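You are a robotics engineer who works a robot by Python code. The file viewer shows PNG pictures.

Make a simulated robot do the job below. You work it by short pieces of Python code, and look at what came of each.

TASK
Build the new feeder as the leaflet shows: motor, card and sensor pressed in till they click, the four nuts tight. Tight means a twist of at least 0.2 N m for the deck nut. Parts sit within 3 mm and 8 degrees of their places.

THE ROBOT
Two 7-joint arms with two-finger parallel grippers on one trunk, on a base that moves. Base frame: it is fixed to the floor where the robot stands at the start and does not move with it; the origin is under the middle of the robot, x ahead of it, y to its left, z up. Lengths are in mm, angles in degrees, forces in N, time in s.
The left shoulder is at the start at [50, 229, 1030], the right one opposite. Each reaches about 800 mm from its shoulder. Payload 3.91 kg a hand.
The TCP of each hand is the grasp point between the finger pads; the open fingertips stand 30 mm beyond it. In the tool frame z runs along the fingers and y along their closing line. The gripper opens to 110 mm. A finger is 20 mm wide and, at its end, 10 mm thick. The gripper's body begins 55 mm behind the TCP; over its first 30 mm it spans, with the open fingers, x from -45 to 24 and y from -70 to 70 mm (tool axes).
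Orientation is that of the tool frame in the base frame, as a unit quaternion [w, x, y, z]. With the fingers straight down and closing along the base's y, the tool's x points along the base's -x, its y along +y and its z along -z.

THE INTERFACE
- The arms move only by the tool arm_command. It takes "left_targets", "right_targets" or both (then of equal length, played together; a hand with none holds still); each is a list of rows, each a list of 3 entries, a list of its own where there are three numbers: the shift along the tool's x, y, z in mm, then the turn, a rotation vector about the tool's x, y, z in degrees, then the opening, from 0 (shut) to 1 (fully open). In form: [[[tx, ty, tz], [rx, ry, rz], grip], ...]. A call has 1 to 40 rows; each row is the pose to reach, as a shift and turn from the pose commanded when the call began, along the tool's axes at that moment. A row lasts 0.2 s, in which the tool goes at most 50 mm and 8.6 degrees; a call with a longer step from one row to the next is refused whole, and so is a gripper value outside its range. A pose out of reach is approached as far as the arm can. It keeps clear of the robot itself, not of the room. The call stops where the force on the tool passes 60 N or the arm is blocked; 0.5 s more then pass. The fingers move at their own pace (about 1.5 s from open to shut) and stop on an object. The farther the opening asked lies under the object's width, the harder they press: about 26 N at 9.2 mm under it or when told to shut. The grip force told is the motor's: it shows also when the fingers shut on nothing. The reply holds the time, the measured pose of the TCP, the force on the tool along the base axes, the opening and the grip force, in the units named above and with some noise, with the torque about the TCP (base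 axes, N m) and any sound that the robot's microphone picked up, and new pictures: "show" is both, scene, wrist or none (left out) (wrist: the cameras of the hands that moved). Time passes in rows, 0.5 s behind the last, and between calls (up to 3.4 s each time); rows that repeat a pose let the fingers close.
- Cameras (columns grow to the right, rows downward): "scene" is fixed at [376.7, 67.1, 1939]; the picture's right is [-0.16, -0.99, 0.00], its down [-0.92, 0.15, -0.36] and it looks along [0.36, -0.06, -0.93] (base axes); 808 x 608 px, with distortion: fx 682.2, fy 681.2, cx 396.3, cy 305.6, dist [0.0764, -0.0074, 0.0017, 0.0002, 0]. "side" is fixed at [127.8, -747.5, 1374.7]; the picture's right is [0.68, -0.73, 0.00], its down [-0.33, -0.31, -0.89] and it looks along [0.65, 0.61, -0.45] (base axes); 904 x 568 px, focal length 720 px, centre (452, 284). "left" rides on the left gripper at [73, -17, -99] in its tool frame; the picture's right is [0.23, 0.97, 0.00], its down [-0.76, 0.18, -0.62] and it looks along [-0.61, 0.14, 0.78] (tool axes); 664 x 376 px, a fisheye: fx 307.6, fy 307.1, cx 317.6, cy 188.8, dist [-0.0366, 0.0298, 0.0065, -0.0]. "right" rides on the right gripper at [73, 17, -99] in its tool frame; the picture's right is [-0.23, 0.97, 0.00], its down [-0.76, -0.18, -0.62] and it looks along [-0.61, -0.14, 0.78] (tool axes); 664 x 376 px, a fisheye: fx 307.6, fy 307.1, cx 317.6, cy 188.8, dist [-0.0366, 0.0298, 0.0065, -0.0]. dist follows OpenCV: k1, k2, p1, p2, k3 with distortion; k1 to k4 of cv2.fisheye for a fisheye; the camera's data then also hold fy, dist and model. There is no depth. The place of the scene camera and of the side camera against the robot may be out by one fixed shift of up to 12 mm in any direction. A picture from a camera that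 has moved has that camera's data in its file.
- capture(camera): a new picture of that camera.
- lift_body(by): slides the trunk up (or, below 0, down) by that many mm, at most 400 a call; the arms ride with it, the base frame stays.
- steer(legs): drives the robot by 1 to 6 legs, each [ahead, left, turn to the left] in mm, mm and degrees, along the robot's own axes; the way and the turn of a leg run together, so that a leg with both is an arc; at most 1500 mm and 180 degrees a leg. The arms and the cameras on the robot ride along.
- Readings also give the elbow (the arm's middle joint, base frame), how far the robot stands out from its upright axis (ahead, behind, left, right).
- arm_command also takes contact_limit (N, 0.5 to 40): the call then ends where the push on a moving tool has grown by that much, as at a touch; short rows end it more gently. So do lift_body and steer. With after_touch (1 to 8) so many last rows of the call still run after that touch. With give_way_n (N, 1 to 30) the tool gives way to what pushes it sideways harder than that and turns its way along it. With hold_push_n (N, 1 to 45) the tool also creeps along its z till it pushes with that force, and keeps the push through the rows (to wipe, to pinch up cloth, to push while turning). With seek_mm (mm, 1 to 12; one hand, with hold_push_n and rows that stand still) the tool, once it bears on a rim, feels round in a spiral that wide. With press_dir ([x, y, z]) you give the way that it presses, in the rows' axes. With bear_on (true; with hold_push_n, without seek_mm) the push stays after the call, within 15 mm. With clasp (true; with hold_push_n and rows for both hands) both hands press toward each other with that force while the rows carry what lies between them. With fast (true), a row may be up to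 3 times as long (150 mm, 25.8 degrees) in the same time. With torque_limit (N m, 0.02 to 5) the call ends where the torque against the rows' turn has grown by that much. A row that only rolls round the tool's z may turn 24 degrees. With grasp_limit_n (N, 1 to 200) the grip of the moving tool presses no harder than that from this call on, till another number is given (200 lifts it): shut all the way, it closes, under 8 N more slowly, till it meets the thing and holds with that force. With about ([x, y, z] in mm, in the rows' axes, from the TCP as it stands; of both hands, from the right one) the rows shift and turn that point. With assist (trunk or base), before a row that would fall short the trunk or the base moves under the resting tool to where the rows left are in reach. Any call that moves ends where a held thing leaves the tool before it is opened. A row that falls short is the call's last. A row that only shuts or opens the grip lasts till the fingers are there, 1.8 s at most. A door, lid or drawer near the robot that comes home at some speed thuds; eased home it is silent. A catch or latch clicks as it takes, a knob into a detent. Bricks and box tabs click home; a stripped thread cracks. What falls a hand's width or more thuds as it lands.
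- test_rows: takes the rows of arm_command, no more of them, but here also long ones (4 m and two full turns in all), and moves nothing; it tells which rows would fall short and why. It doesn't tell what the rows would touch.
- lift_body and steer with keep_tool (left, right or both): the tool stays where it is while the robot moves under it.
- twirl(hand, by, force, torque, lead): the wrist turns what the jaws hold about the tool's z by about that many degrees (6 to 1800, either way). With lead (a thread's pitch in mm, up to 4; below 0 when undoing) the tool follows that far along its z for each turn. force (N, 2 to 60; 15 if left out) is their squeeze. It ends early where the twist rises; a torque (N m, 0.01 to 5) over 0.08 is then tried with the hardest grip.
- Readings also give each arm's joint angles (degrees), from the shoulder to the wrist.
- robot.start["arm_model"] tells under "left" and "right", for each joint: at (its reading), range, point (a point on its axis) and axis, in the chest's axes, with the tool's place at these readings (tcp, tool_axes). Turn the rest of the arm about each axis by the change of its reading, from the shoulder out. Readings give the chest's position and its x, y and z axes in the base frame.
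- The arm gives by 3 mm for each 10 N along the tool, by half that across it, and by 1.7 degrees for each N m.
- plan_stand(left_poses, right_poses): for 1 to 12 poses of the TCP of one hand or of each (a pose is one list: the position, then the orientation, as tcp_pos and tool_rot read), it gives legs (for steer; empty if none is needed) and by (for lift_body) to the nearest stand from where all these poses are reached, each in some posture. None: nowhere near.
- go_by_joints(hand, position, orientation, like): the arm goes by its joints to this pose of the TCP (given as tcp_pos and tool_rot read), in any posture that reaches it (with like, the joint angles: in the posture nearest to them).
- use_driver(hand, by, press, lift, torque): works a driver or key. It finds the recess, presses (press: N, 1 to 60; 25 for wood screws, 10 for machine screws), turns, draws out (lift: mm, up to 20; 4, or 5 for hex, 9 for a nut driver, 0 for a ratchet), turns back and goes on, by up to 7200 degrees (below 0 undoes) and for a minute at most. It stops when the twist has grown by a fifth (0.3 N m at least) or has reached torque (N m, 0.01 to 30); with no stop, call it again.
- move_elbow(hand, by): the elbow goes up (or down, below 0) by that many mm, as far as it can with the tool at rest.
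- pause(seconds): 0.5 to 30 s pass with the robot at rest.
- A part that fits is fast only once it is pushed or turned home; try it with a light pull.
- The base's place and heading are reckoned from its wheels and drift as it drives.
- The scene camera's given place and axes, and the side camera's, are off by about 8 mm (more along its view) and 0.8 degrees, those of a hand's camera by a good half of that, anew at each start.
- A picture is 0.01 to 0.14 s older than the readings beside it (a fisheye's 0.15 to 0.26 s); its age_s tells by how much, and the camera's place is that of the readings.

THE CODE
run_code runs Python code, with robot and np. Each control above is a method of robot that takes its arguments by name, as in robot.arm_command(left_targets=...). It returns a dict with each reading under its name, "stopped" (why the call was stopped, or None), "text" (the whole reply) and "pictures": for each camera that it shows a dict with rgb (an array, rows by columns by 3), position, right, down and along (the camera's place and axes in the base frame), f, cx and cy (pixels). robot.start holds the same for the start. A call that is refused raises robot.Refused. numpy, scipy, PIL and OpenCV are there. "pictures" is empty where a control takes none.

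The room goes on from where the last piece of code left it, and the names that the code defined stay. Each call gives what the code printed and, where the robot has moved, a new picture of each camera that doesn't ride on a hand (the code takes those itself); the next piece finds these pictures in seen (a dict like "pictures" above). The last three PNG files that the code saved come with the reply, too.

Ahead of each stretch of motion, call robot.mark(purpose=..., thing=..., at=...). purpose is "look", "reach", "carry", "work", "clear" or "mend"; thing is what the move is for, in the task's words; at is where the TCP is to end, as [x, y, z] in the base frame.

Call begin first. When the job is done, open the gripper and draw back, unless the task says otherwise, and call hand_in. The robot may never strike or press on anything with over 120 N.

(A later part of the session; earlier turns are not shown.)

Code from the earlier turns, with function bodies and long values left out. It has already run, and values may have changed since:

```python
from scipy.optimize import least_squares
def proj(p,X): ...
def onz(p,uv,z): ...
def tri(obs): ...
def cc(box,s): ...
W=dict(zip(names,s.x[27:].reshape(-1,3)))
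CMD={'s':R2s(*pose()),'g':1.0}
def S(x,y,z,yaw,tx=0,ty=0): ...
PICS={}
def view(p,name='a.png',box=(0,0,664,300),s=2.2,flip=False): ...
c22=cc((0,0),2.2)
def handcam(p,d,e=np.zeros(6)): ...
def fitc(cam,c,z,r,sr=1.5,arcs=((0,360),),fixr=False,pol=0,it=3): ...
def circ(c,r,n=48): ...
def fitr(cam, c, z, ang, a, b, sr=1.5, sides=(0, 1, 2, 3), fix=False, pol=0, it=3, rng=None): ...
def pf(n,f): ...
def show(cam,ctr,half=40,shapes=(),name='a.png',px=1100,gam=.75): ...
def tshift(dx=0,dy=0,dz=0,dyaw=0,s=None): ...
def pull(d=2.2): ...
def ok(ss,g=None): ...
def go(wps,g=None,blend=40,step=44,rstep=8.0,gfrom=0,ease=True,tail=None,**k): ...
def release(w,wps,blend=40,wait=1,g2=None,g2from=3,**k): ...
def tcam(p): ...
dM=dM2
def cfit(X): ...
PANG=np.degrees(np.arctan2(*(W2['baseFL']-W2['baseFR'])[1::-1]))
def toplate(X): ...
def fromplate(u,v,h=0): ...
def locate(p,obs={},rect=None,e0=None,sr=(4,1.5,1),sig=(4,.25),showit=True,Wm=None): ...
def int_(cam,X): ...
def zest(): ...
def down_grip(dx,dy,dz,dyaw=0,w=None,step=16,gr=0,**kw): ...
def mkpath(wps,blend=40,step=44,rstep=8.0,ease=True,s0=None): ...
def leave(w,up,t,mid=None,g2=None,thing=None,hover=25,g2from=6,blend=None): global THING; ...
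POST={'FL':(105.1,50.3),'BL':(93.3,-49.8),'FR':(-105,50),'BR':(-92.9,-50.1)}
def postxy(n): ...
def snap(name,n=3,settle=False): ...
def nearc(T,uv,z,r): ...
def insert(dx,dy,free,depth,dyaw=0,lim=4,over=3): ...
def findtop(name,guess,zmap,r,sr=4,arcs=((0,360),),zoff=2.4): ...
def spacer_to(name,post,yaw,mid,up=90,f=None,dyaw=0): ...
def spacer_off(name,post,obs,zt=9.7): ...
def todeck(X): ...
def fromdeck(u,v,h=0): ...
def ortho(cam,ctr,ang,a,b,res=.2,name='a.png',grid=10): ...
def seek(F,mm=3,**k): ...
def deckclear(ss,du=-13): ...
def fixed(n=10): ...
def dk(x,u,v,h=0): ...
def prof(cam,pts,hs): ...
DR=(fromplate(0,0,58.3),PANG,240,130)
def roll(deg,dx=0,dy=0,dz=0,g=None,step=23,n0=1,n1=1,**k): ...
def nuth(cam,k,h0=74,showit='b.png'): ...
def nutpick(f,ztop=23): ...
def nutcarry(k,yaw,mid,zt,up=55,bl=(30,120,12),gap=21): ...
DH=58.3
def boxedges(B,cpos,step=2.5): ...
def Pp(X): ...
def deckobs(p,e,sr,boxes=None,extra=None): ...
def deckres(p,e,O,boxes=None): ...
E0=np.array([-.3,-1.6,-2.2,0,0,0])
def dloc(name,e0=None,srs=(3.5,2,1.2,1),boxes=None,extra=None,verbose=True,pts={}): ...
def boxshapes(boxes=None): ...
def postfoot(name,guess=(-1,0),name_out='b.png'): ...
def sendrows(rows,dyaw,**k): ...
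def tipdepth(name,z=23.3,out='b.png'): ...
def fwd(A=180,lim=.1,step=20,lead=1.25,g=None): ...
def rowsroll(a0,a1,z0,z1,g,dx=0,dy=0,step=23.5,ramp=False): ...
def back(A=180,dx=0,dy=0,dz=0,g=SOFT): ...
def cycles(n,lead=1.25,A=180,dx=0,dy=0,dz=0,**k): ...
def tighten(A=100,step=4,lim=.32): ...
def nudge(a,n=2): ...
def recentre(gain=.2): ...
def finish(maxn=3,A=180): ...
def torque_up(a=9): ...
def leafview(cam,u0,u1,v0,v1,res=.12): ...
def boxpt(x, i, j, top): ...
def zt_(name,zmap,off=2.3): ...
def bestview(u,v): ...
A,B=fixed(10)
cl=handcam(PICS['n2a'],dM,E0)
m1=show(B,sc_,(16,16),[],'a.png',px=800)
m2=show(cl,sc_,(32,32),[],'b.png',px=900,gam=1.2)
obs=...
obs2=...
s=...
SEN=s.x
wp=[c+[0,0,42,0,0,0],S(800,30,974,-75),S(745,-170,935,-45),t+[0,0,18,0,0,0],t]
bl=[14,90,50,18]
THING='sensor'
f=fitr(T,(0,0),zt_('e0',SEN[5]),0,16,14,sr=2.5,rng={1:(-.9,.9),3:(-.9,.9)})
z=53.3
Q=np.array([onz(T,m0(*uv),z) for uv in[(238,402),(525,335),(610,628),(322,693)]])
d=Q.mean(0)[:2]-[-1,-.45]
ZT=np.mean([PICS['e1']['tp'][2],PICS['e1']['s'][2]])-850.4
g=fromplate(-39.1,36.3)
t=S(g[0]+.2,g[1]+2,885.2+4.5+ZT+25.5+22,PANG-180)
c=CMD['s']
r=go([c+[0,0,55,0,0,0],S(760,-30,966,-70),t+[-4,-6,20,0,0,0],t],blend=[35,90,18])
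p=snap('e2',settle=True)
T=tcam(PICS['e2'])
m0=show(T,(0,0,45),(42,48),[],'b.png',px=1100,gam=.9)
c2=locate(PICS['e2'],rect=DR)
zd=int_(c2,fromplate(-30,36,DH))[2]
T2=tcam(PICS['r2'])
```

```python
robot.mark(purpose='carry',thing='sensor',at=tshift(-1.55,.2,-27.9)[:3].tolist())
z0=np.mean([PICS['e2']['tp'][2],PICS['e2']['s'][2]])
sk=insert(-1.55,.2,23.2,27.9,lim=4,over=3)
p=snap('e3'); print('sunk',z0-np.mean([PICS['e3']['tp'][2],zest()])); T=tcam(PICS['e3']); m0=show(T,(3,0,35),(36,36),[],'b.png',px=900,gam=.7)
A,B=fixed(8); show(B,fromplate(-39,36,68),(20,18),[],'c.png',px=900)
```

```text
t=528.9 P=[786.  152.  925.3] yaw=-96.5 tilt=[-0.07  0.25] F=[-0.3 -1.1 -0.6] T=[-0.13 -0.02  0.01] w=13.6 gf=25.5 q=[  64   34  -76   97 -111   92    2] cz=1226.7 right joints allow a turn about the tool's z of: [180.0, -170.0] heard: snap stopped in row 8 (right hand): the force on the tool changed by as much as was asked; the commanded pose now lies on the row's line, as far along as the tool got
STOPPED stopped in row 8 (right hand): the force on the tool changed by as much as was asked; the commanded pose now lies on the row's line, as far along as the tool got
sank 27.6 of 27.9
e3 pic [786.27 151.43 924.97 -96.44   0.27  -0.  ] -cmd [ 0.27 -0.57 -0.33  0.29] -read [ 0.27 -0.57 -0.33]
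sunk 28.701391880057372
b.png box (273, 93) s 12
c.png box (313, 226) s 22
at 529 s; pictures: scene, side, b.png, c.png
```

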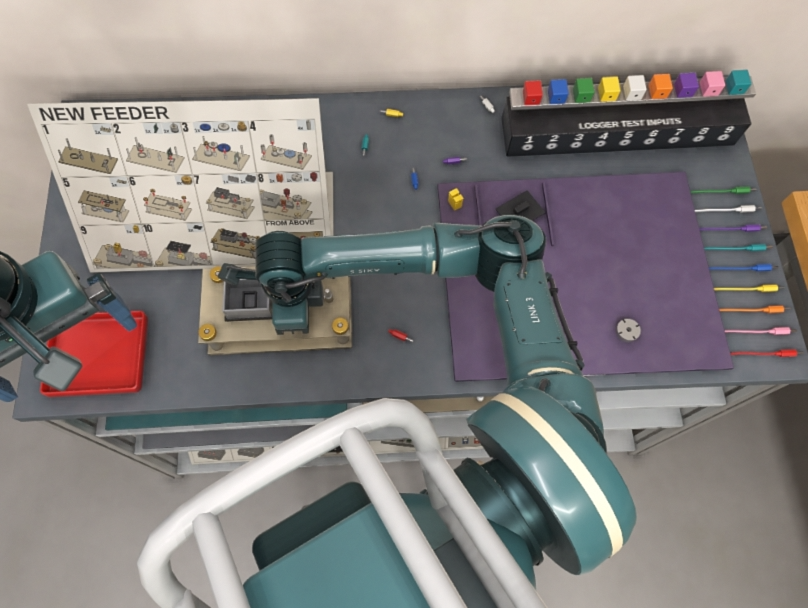

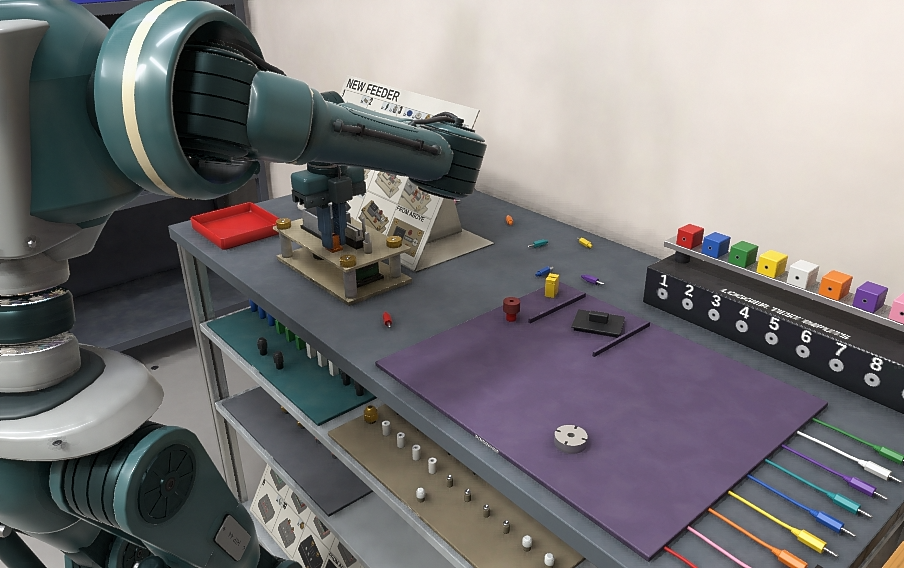

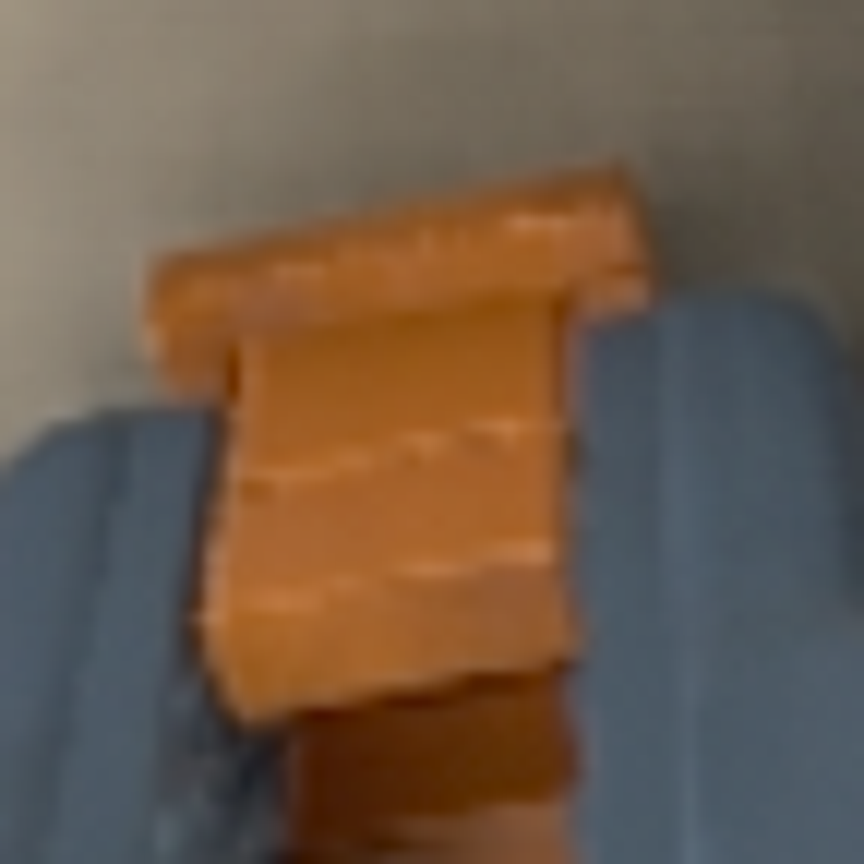

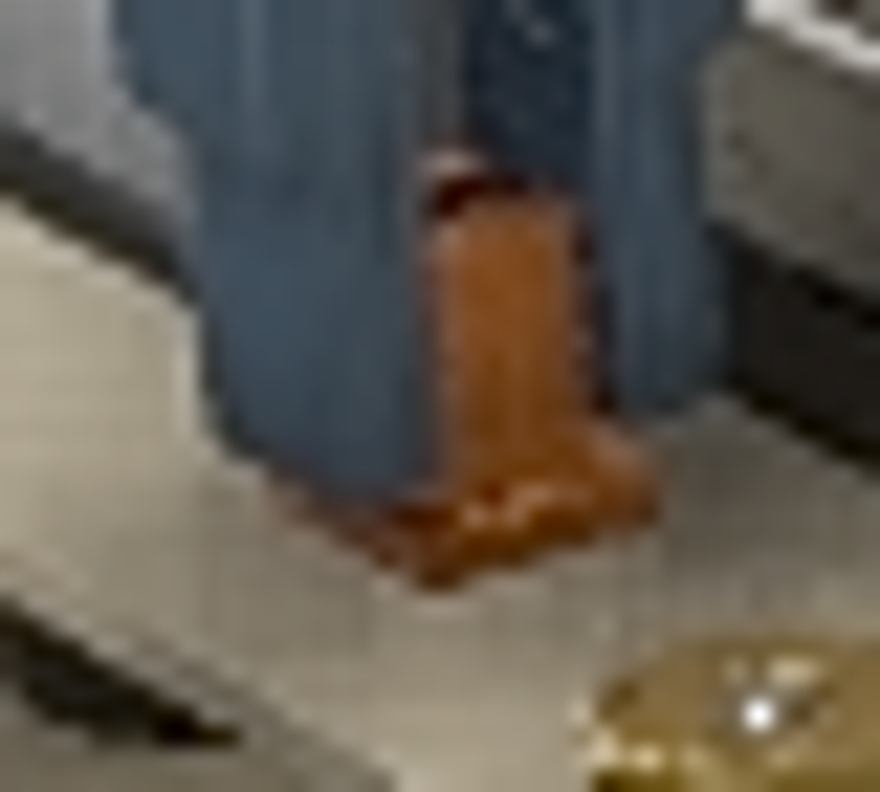

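```python
robot.mark(purpose='work',thing='sensor',at=tshift(dz=1.6)[:3].tolist())
r=pull(1.6); print(r['right_mean force'])
p=snap('e4'); T=tcam(PICS['e4']); m0=show(T,(3,0,35),(36,36),[],'b.png',px=900,gam=.7)
```

```text
t=529.8 P=[786.1 152.3 925.3] yaw=-96.3 tilt=[-0.01 -0.16] F=[-0.1 -3.3 -5.1] T=[-0.15 -0.03 -0.01] w=13.6 gf=26.1 q=[  64   33  -76   97 -111   92    2] cz=1226.7 right joints allow a turn about the tool's z of: [180.0, -170.0]
[-0.62, -2.25, -5.28]
e4 pic [786.44 150.95 923.87 -96.52  -0.09  -0.1 ] -cmd [ 0.44 -1.05 -3.03  0.2 ] -read [ 0.34 -1.35 -1.43]
b.png box (273, 93) s 12
at 530 s; pictures: scene, side, b.png
```

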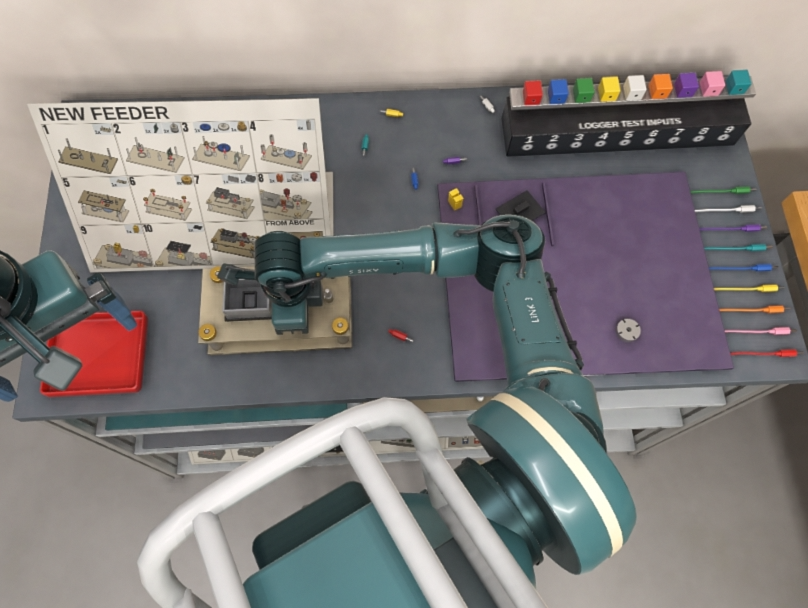

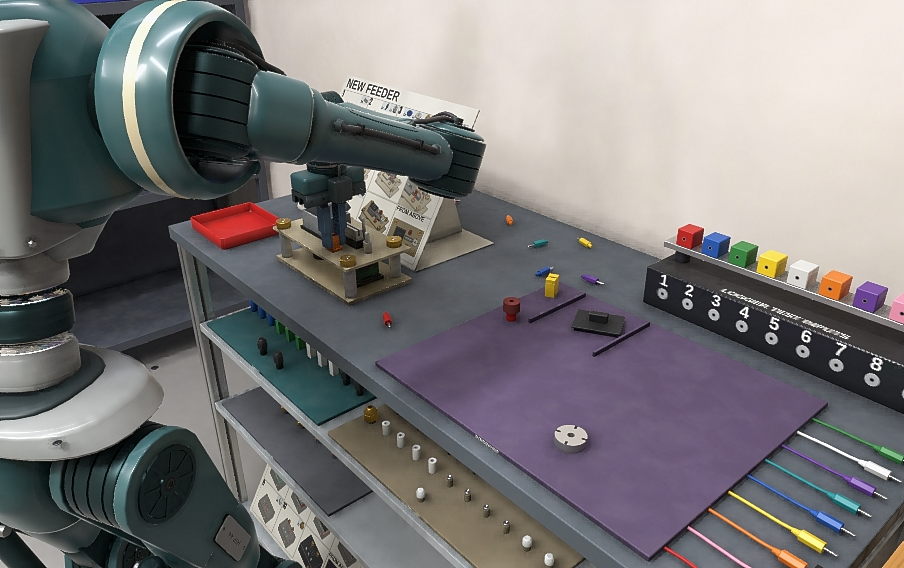

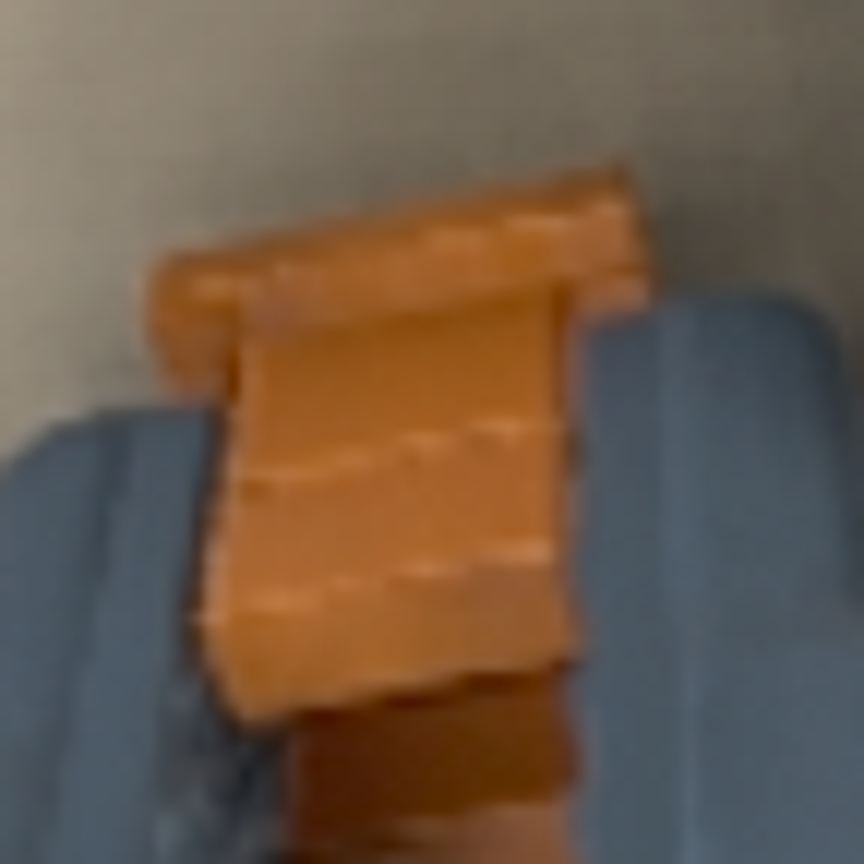

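```python
cl=handcam(PICS['r0'],dM,E0)
N=np.array([onz(cl,c22(*uv),835) for uv in[(880,204),(953,217),(934,288),(863,275)]]); wc=onz(cl,c22(907,246),835); print(N,wc)
a1=np.degrees(np.arctan2(*(N[0]-N[2])[[1,0]])); a2=np.degrees(np.arctan2(*(N[1]-N[3])[[1,0]])); print(a1,a2)
an=((a1%90)+(a2%90))/2; yw=[an+90*i for i in range(-4,1) if -150<an+90*i<=-60][0]; print(yw)
t=S(699.3,-387.2,896,yw); THING='sensor'
r=leave(21,38,t,mid=S(765,-80,965,-97+(yw+97)*.4),g2=54,thing='wheel',hover=28,g2from=4,blend=[17,150,26])
f=findtop('k0',W['wheel'],835,19.5); view(PICS['k0'],'a.png')
```

```text
[[ 696.87 -372.29  835.  ]
 [ 716.17 -383.74  835.  ]
 [ 704.62 -404.26  835.  ]
 [ 685.3  -391.78  835.  ]] [ 700.44 -387.67  835.  ]
103.63764378756535 14.610661368885014
-75.87584742177482
t=535.0 P=[ 702.2 -387.8  893.4] yaw=-75.6 tilt=[0.12 0.34] F=[ 0.6 -0.1 -0.5] T=[ 0.   -0.01  0.04] w=54.5 gf=0.1 q=[ 50 117 -99 108 -83  42 -93] cz=1226.4 right joints allow a turn about the tool's z of: [360.0, -80.0]
k0 pic [ 700.31 -387.53  893.48  -75.54    0.4    -0.13] -cmd [ 1.01 -0.33 -2.52  0.33] -read [-1.99  0.07 -0.02]
k0 [-0.88  0.25 57.46] r=19.31 mad=0.08 n=71.00
b.png box (267, 72) s 8
at 536 s; pictures: scene, side, b.png, a.png
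```

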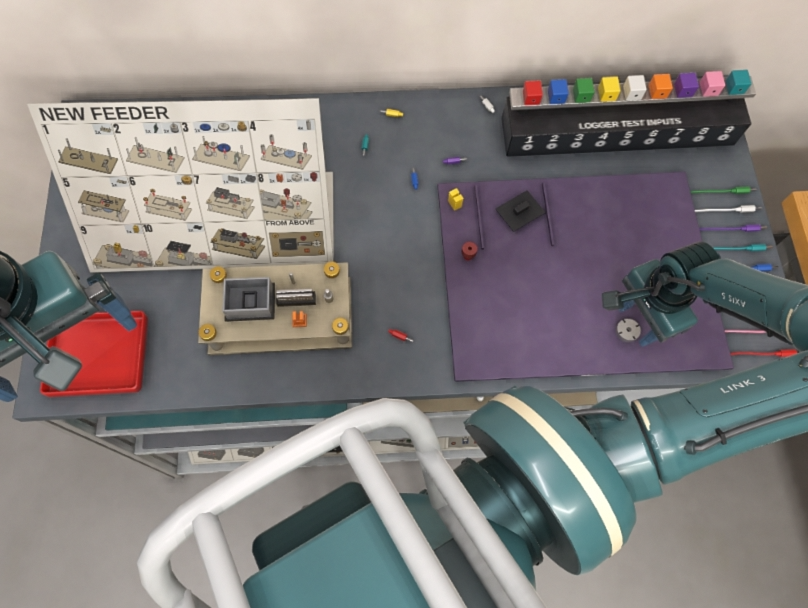

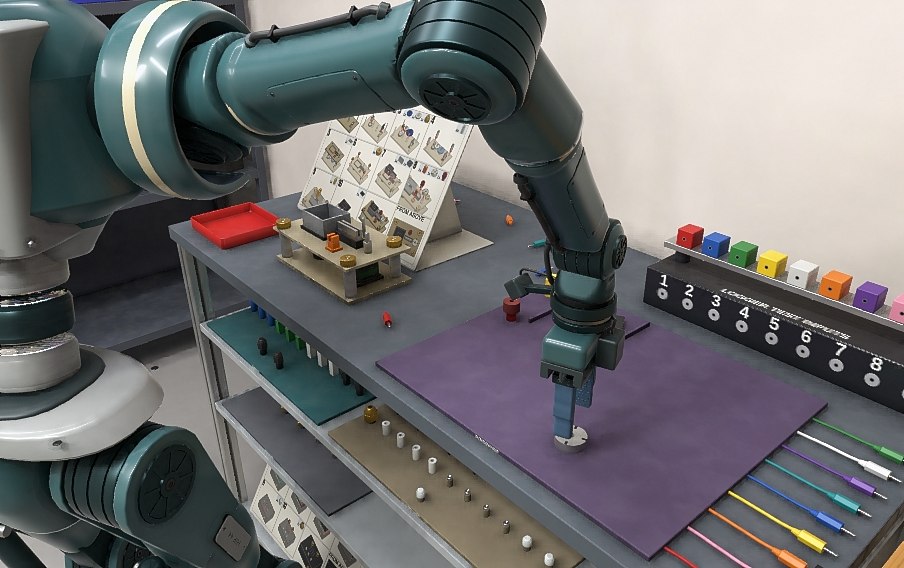

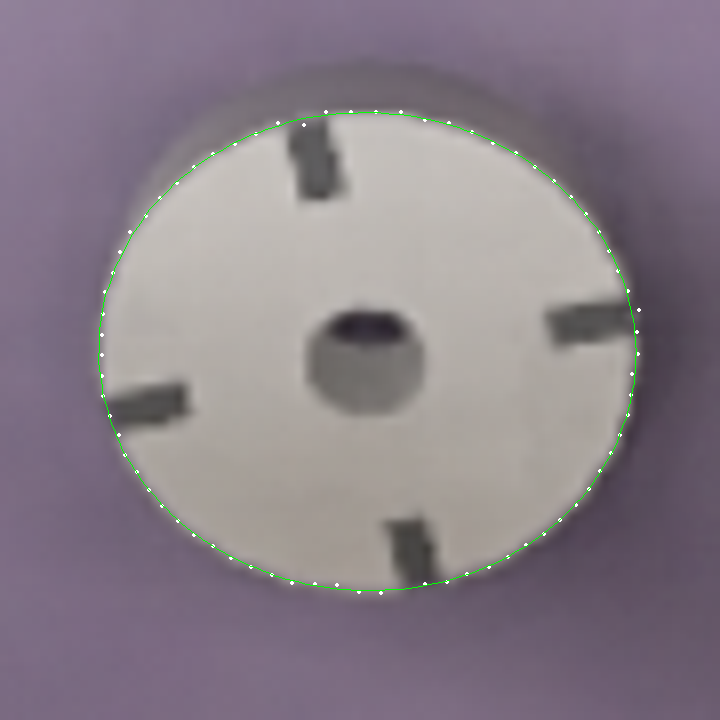

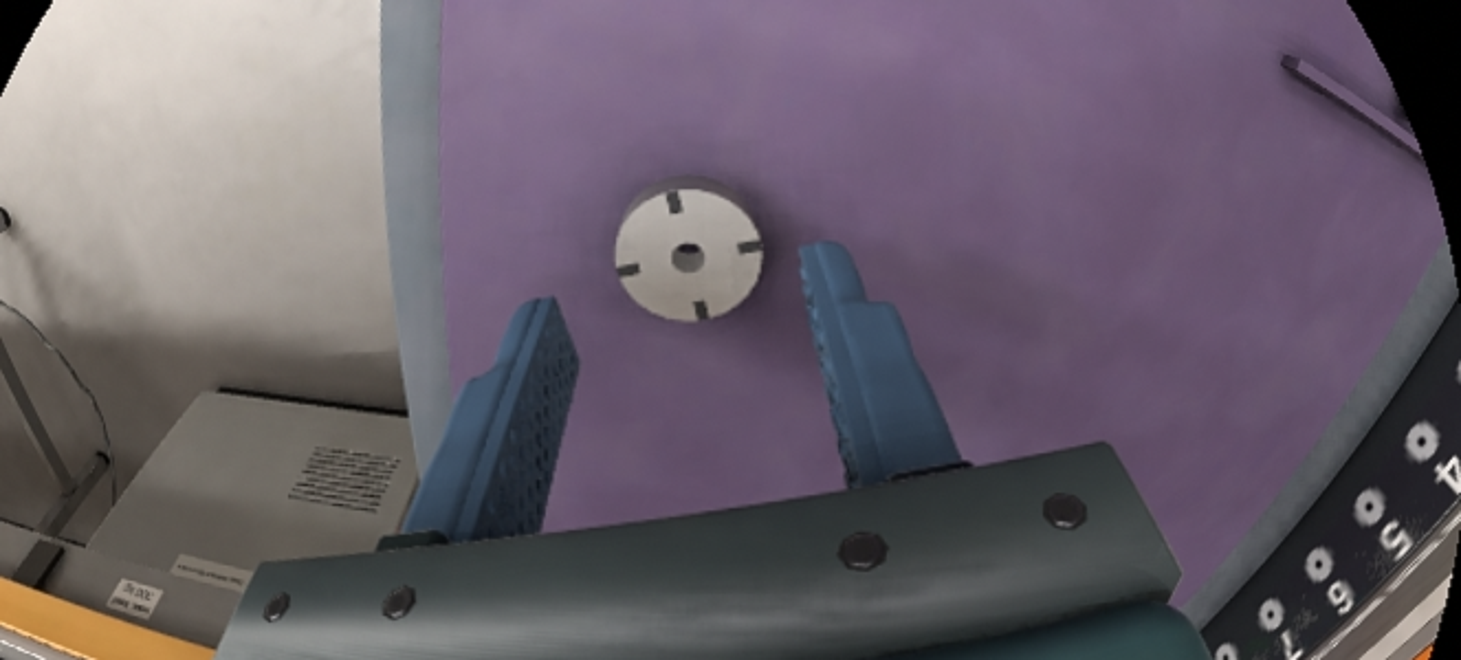

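```python
fk=f
A,B=fixed(10)
mA=show(A,fromplate(-70,-5,80),(40,36),[circ(fromplate(-88.5,0,DH+36),3.5),circ(fromplate(-29.8,-32.1,DH+36),2.5)]+[circ(fromplate(*POST[q],70.3),3) for q in('FR','BR')],'a.png',px=1100,gam=1)
mB=show(B,fromplate(-70,-5,80),(40,30),[circ(fromplate(-88.5,0,DH+36),3.5),circ(fromplate(-29.8,-32.1,DH+36),2.5)]+[circ(fromplate(*POST[q],70.3),3) for q in('FR','BR')],'b.png',px=1100,gam=1)
ce=locate(PICS['e2'],rect=DR)
mE=show(ce,fromplate(-70,-5,80),(105,75),[circ(fromplate(-88.5,0,DH+36),3.5),circ(fromplate(-29.8,-32.1,DH+36),2.5)]+[circ(fromplate(*POST[q],70.3),3) for q in('FR','BR')],'c.png',px=1500,gam=1)
```

```text
a.png box (277, 255) s 13
b.png box (324, 206) s 13
e [ 0.14 -2.95 -1.72  0.19  0.09 -0.17] +- [0.35 0.64 0.26 0.19 0.22 0.09] edges 83 mad 0.08 pts []
tool in map [787.34 150.62 951.86 -96.59   0.77   0.07]
c.png box (286, 83) s 7
at 536 s; pictures: a.png, b.png, c.png
```

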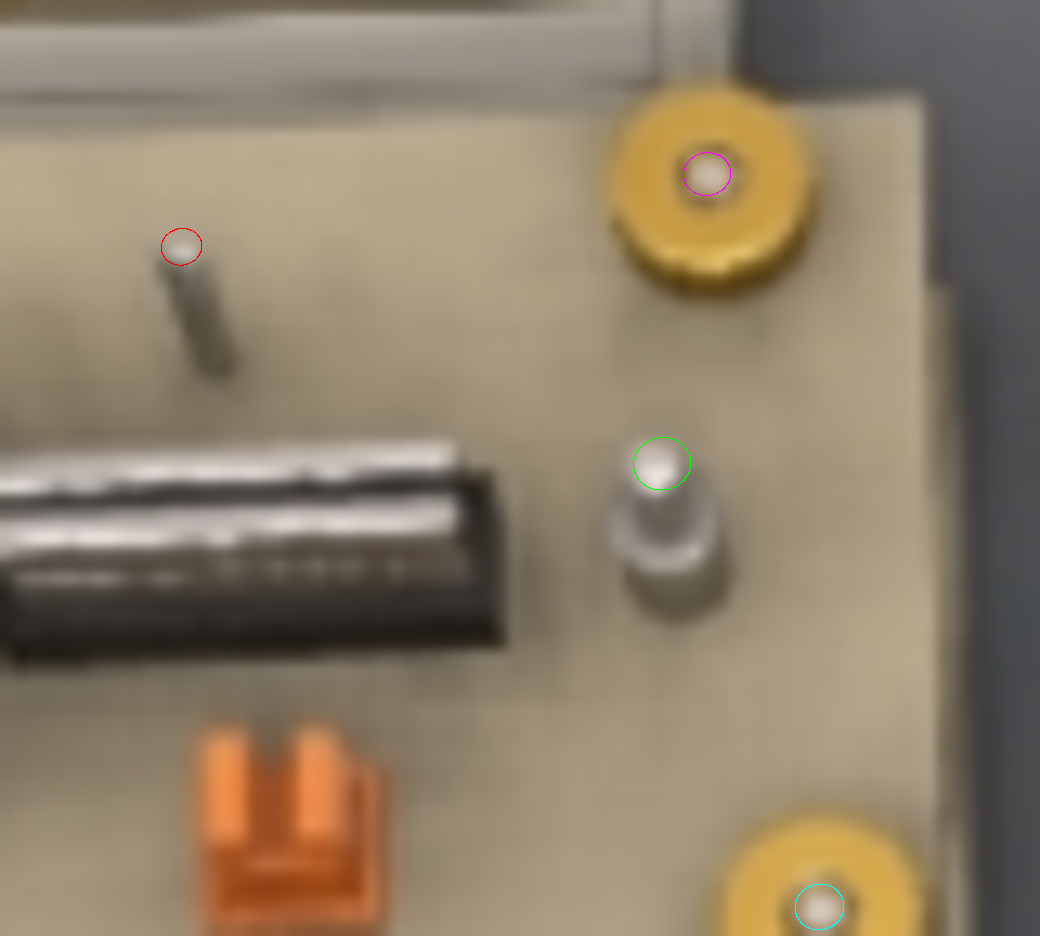

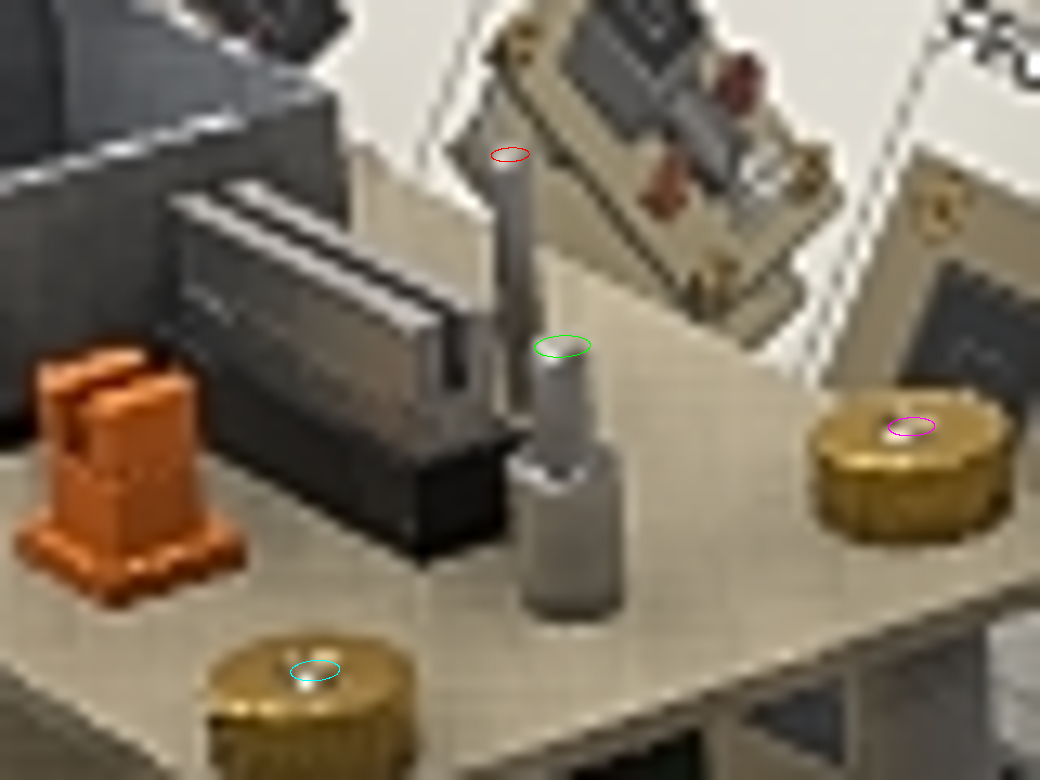

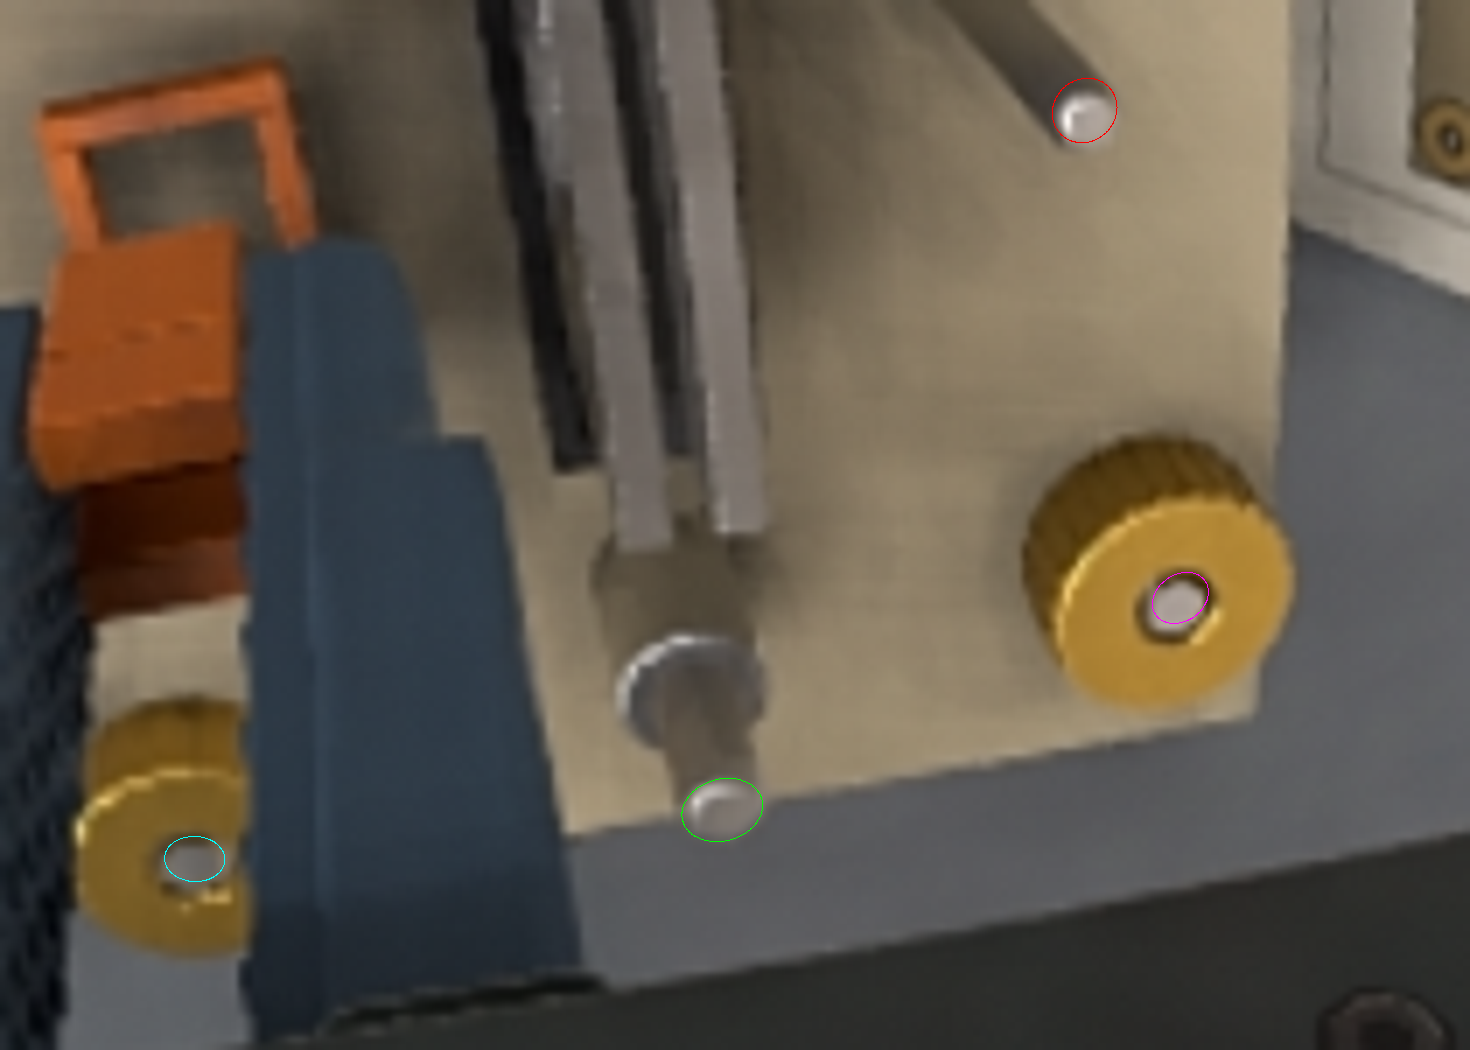

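```python
W3={'FR':fromplate(*POST['FR'],70.2),'BR':fromplate(*POST['BR'],70.2),'FL':fromplate(*POST['FL'],70.2),'BL':fromplate(*POST['BL'],70.2)}
ce=locate(PICS['e2'],{'FR':mE(196,864),'BR':mE(1177,606)},rect=DR,Wm=W3)
W3['axle'],e_=tri([(A,mA(658,463)),(B,mB(558,349)),(ce,mE(724,812))]); print(toplate(W3['axle']),e_)
W3['pin'],e_=tri([(A,mA(181,244)),(B,mB(511,158)),(ce,mE(1088,121))]); print(toplate(W3['pin']),e_)
r=down_grip(fk['c'][0]+.3+1,fk['c'][1]+.45,33.5,w=48)
assert 34<r['right_grip_width']<42
p=snap('k1'); ZT=np.mean([PICS['k1']['tp'][2],PICS['k1']['s'][2]])-837.4; print('ZT',ZT)
T=tcam(PICS['k1']); fh=fitc(T,(-1,-.4),ZT,4.3,sr=2.5); pf('hole',fh)
g=W3['axle']; t=S(g[0]+.2,g[1]+2.5,g[2]+2.3+ZT+12.3+9,PANG-180); c=CMD['s']
robot.mark(purpose='carry',thing='wheel',at=t[:3].tolist())
r=go([c+[0,0,50,0,0,0],S(785,-100,968,-88),t+[0,-6,14,0,0,0],t],blend=[32,110,13])
p=snap('k2',settle=True); view(p,'a.png')
```

```text
e [ 0.09 -2.55 -1.72  0.07  0.04 -0.18] +- [0.32 0.44 0.25 0.15 0.21 0.07] edges 83 mad 0.09 pts [ 0.  -0.6  0.4 -1.1]
tool in map [787.29 151.02 951.86 -96.61   0.66   0.03]
[-88.14   0.1   94.25] [np.float64(0.2729230380928994), np.float64(0.4661352117692427), np.float64(0.3345068551922471)]
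[-30.03 -32.25  94.21] [np.float64(0.39145321009909156), np.float64(0.350192050491944), np.float64(0.33658858739387976)]
t=537.8 P=[ 701.  -385.8  859.7] yaw=-75.6 tilt=[0.12 0.34] F=[ 0.3  0.5 -0.1] T=[0.01 0.   0.  ] w=36.8 gf=25.9 q=[  49  112 -103  104  -85   37  -91] cz=1226.4 right joints allow a turn about the tool's z of: [260.0, -80.0]
k1 pic [ 700.84 -387.05  859.28  -75.49    0.33   -0.17] -cmd [ 0.96 -0.43 -3.22  0.38] -read [-0.16 -1.25 -0.42]
ZT 22.087879723708625
hole [-1.07 -0.34 22.09] r=4.26 mad=0.07 n=61.00
t=541.6 P=[817.6 102.7 964.8] yaw=-96.3 tilt=[-0.23  0.26] F=[-0.2 -0.6 -0.1] T=[ 0.03 -0.06 -0.02] w=36.8 gf=25.9 q=[  66   42  -71  100 -107   95   -4] cz=1226.3 right joints allow a turn about the tool's z of: [180.0, -170.0]
k2 pic [818.32 100.64 964.35 -96.33   0.3    0.04] -cmd [ 1.24 -0.03 -0.15  0.39] -read [ 0.92 -2.16 -0.55]
at 542 s; pictures: scene, side, a.png
```

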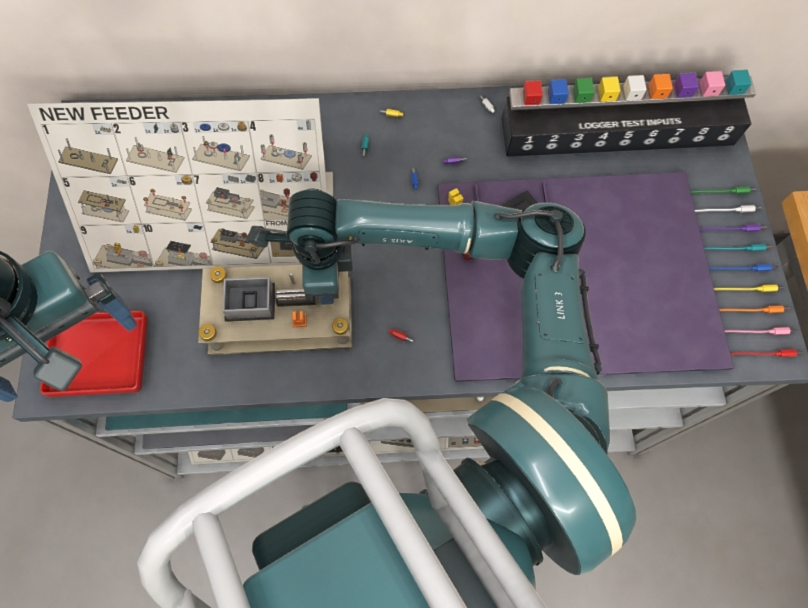

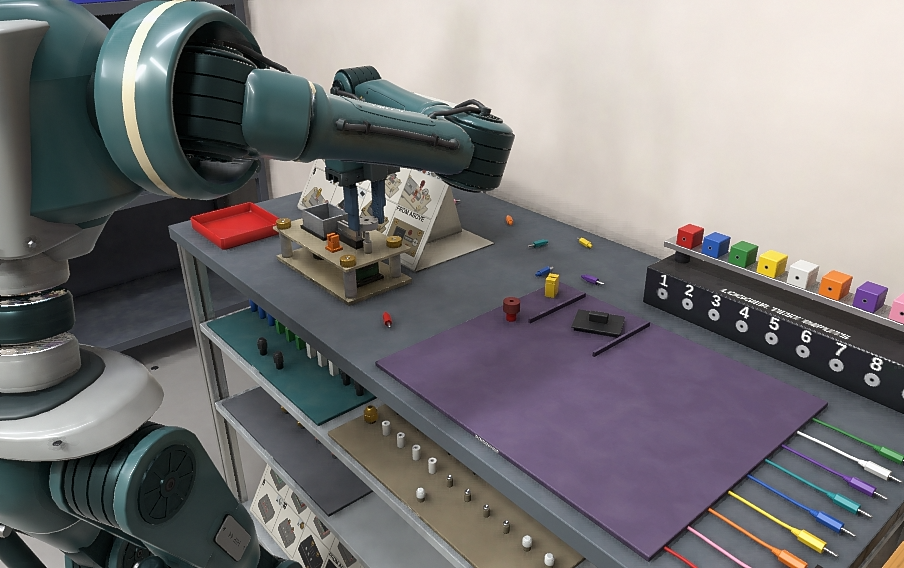

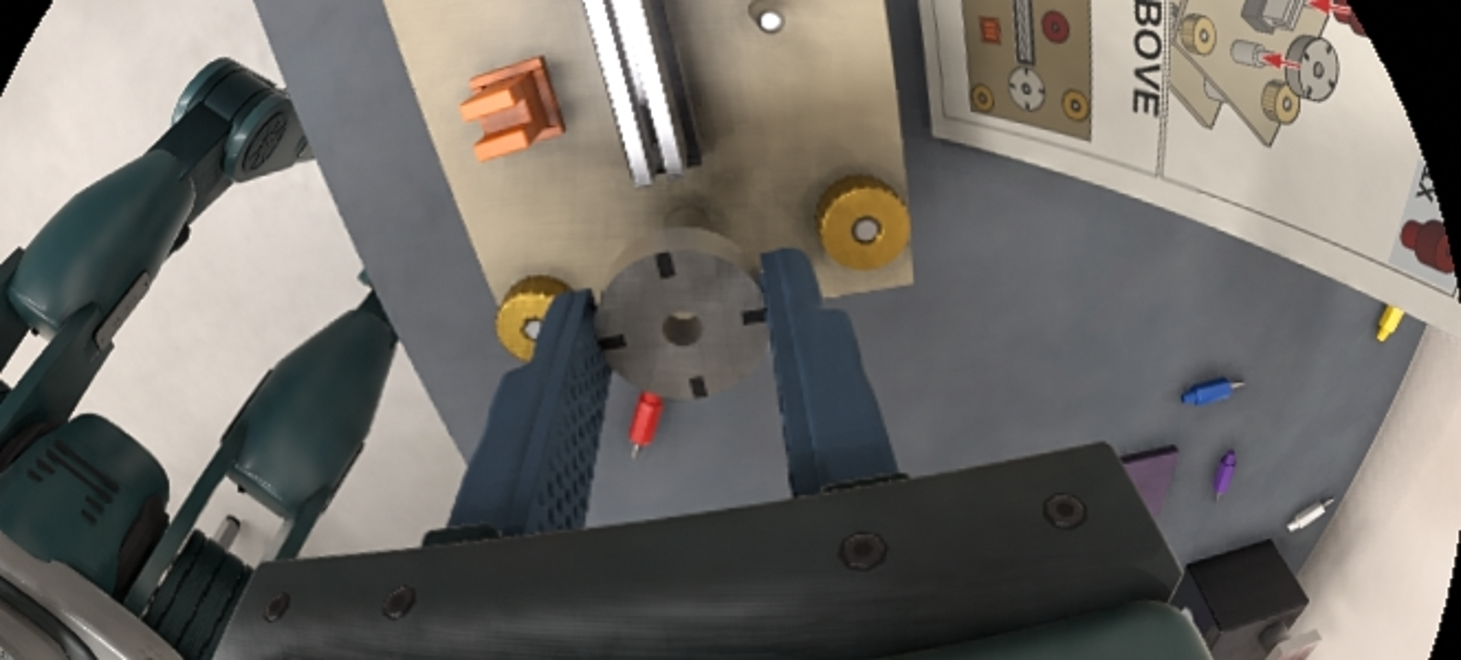

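```python
ck=locate(PICS['k2'],{'BR':c22(866,230),'FR':c22(534.5,328),'pin':c22(771,21)},rect=DR,Wm=W3)
T=tcam(PICS['k2']); fh=fitc(T,(-1,-.4),ZT,4.3,sr=1.5); pf('hole',fh); fw=fitc(T,fh['c'],ZT,19.3,sr=1.5,arcs=((-50,50),(130,240))); pf('wheel',fw)
X=int_(ck,W3['axle']); print('axle top',X,'up',int_(ck,W3['axle']+[0,0,9]))
show(ck,W3['axle']-[0,0,20],(125,75),[circ(W3['axle']-[0,0,36],7),circ(W3['BR'],3),circ(W3['FR'],3),circ(W3['axle'],3.5)],'b.png',px=1500,gam=.7)
A,B=fixed(8); show(B,W3['axle'],(22,22),[circ(W3['axle'],3.5),circ(W3['axle']+[0,0,9],19.3),circ(W3['axle']+[0,0,21.3],19.3)],'c.png',px=900)
```

```text
e [-0.23 -2.08 -1.83 -0.    0.2  -0.02] +- [0.27 0.19 0.14 0.12 0.16 0.08] edges 69 mad 0.07 pts [ 0.5 -1.2  0.8 -0.5  0.2 -0.1]
tool in map [818.09  98.56 962.52 -96.35   0.3    0.24]
hole [-0.91 -0.3  22.09] r=4.25 mad=0.06 n=64.00
wheel [-1.03 -0.23 22.09] r=19.03 mad=0.11 n=30.00
axle top [-0.73 -0.95 43.71] up [-0.69 -0.99 34.71]
b.png box (186, 38) s 6
c.png box (345, 210) s 20
at 542 s; pictures: b.png, c.png
```

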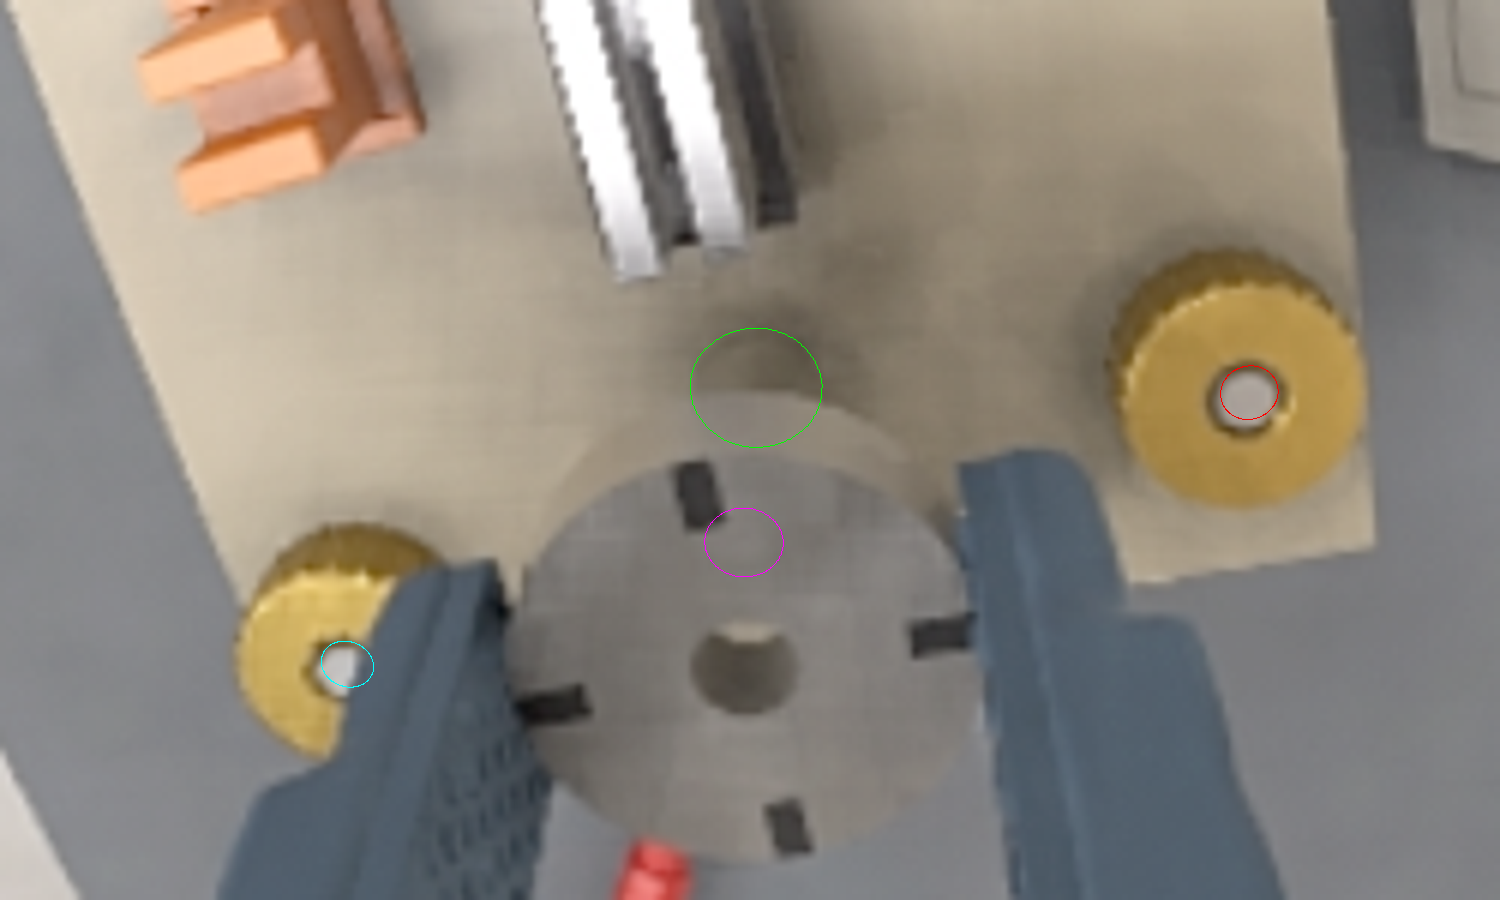

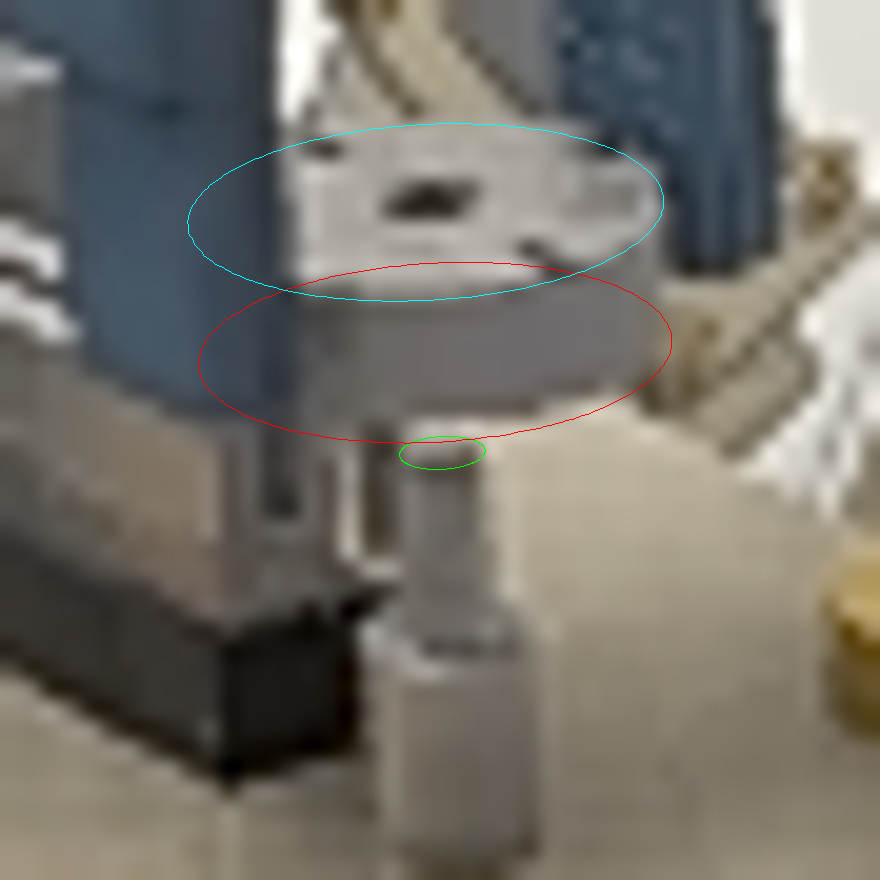

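```python
robot.mark(purpose='carry',thing='wheel',at=tshift(0,-.75,-26)[:3].tolist())
z0=np.mean([PICS['k2']['tp'][2],PICS['k2']['s'][2]])
sk=insert(0,-.75,10,26,dyaw=-.35,lim=3,over=4)
p=snap('k3'); print('sunk',z0-np.mean([PICS['k3']['tp'][2],zest()])); T=tcam(PICS['k3']); m0=show(T,(0,0,25),(70,70),[],'b.png',px=900,gam=.7)
A,B=fixed(8); show(B,W3['axle']-[0,0,10],(22,22),[circ(W3['axle'],3.5)],'c.png',px=900)
```

```text
t=544.6 P=[817.4 102.  937.9] yaw=-96.6 tilt=[-0.22  0.42] F=[ 0.4 -0.8  0.1] T=[ 0.01  0.   -0.03] w=36.8 gf=25.5 q=[  64   42  -72   99 -109   92   -4] cz=1226.3 right joints allow a turn about the tool's z of: [190.0, -170.0] stopped in row 9 (right hand): the force on the tool changed by as much as was asked; the commanded pose now lies on the row's line, as far along as the tool got
STOPPED stopped in row 9 (right hand): the force on the tool changed by as much as was asked; the commanded pose now lies on the row's line, as far along as the tool got
sank 26.6 of 26
k3 pic [816.59 101.23 939.55 -96.71   0.38   0.03] -cmd [-0.81 -0.77  1.65  0.37] -read [-0.81 -0.77  1.65]
sunk 25.89971015407673
b.png box (240, 74) s 6
c.png box (345, 216) s 20
at 545 s; pictures: scene, side, b.png, c.png
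```

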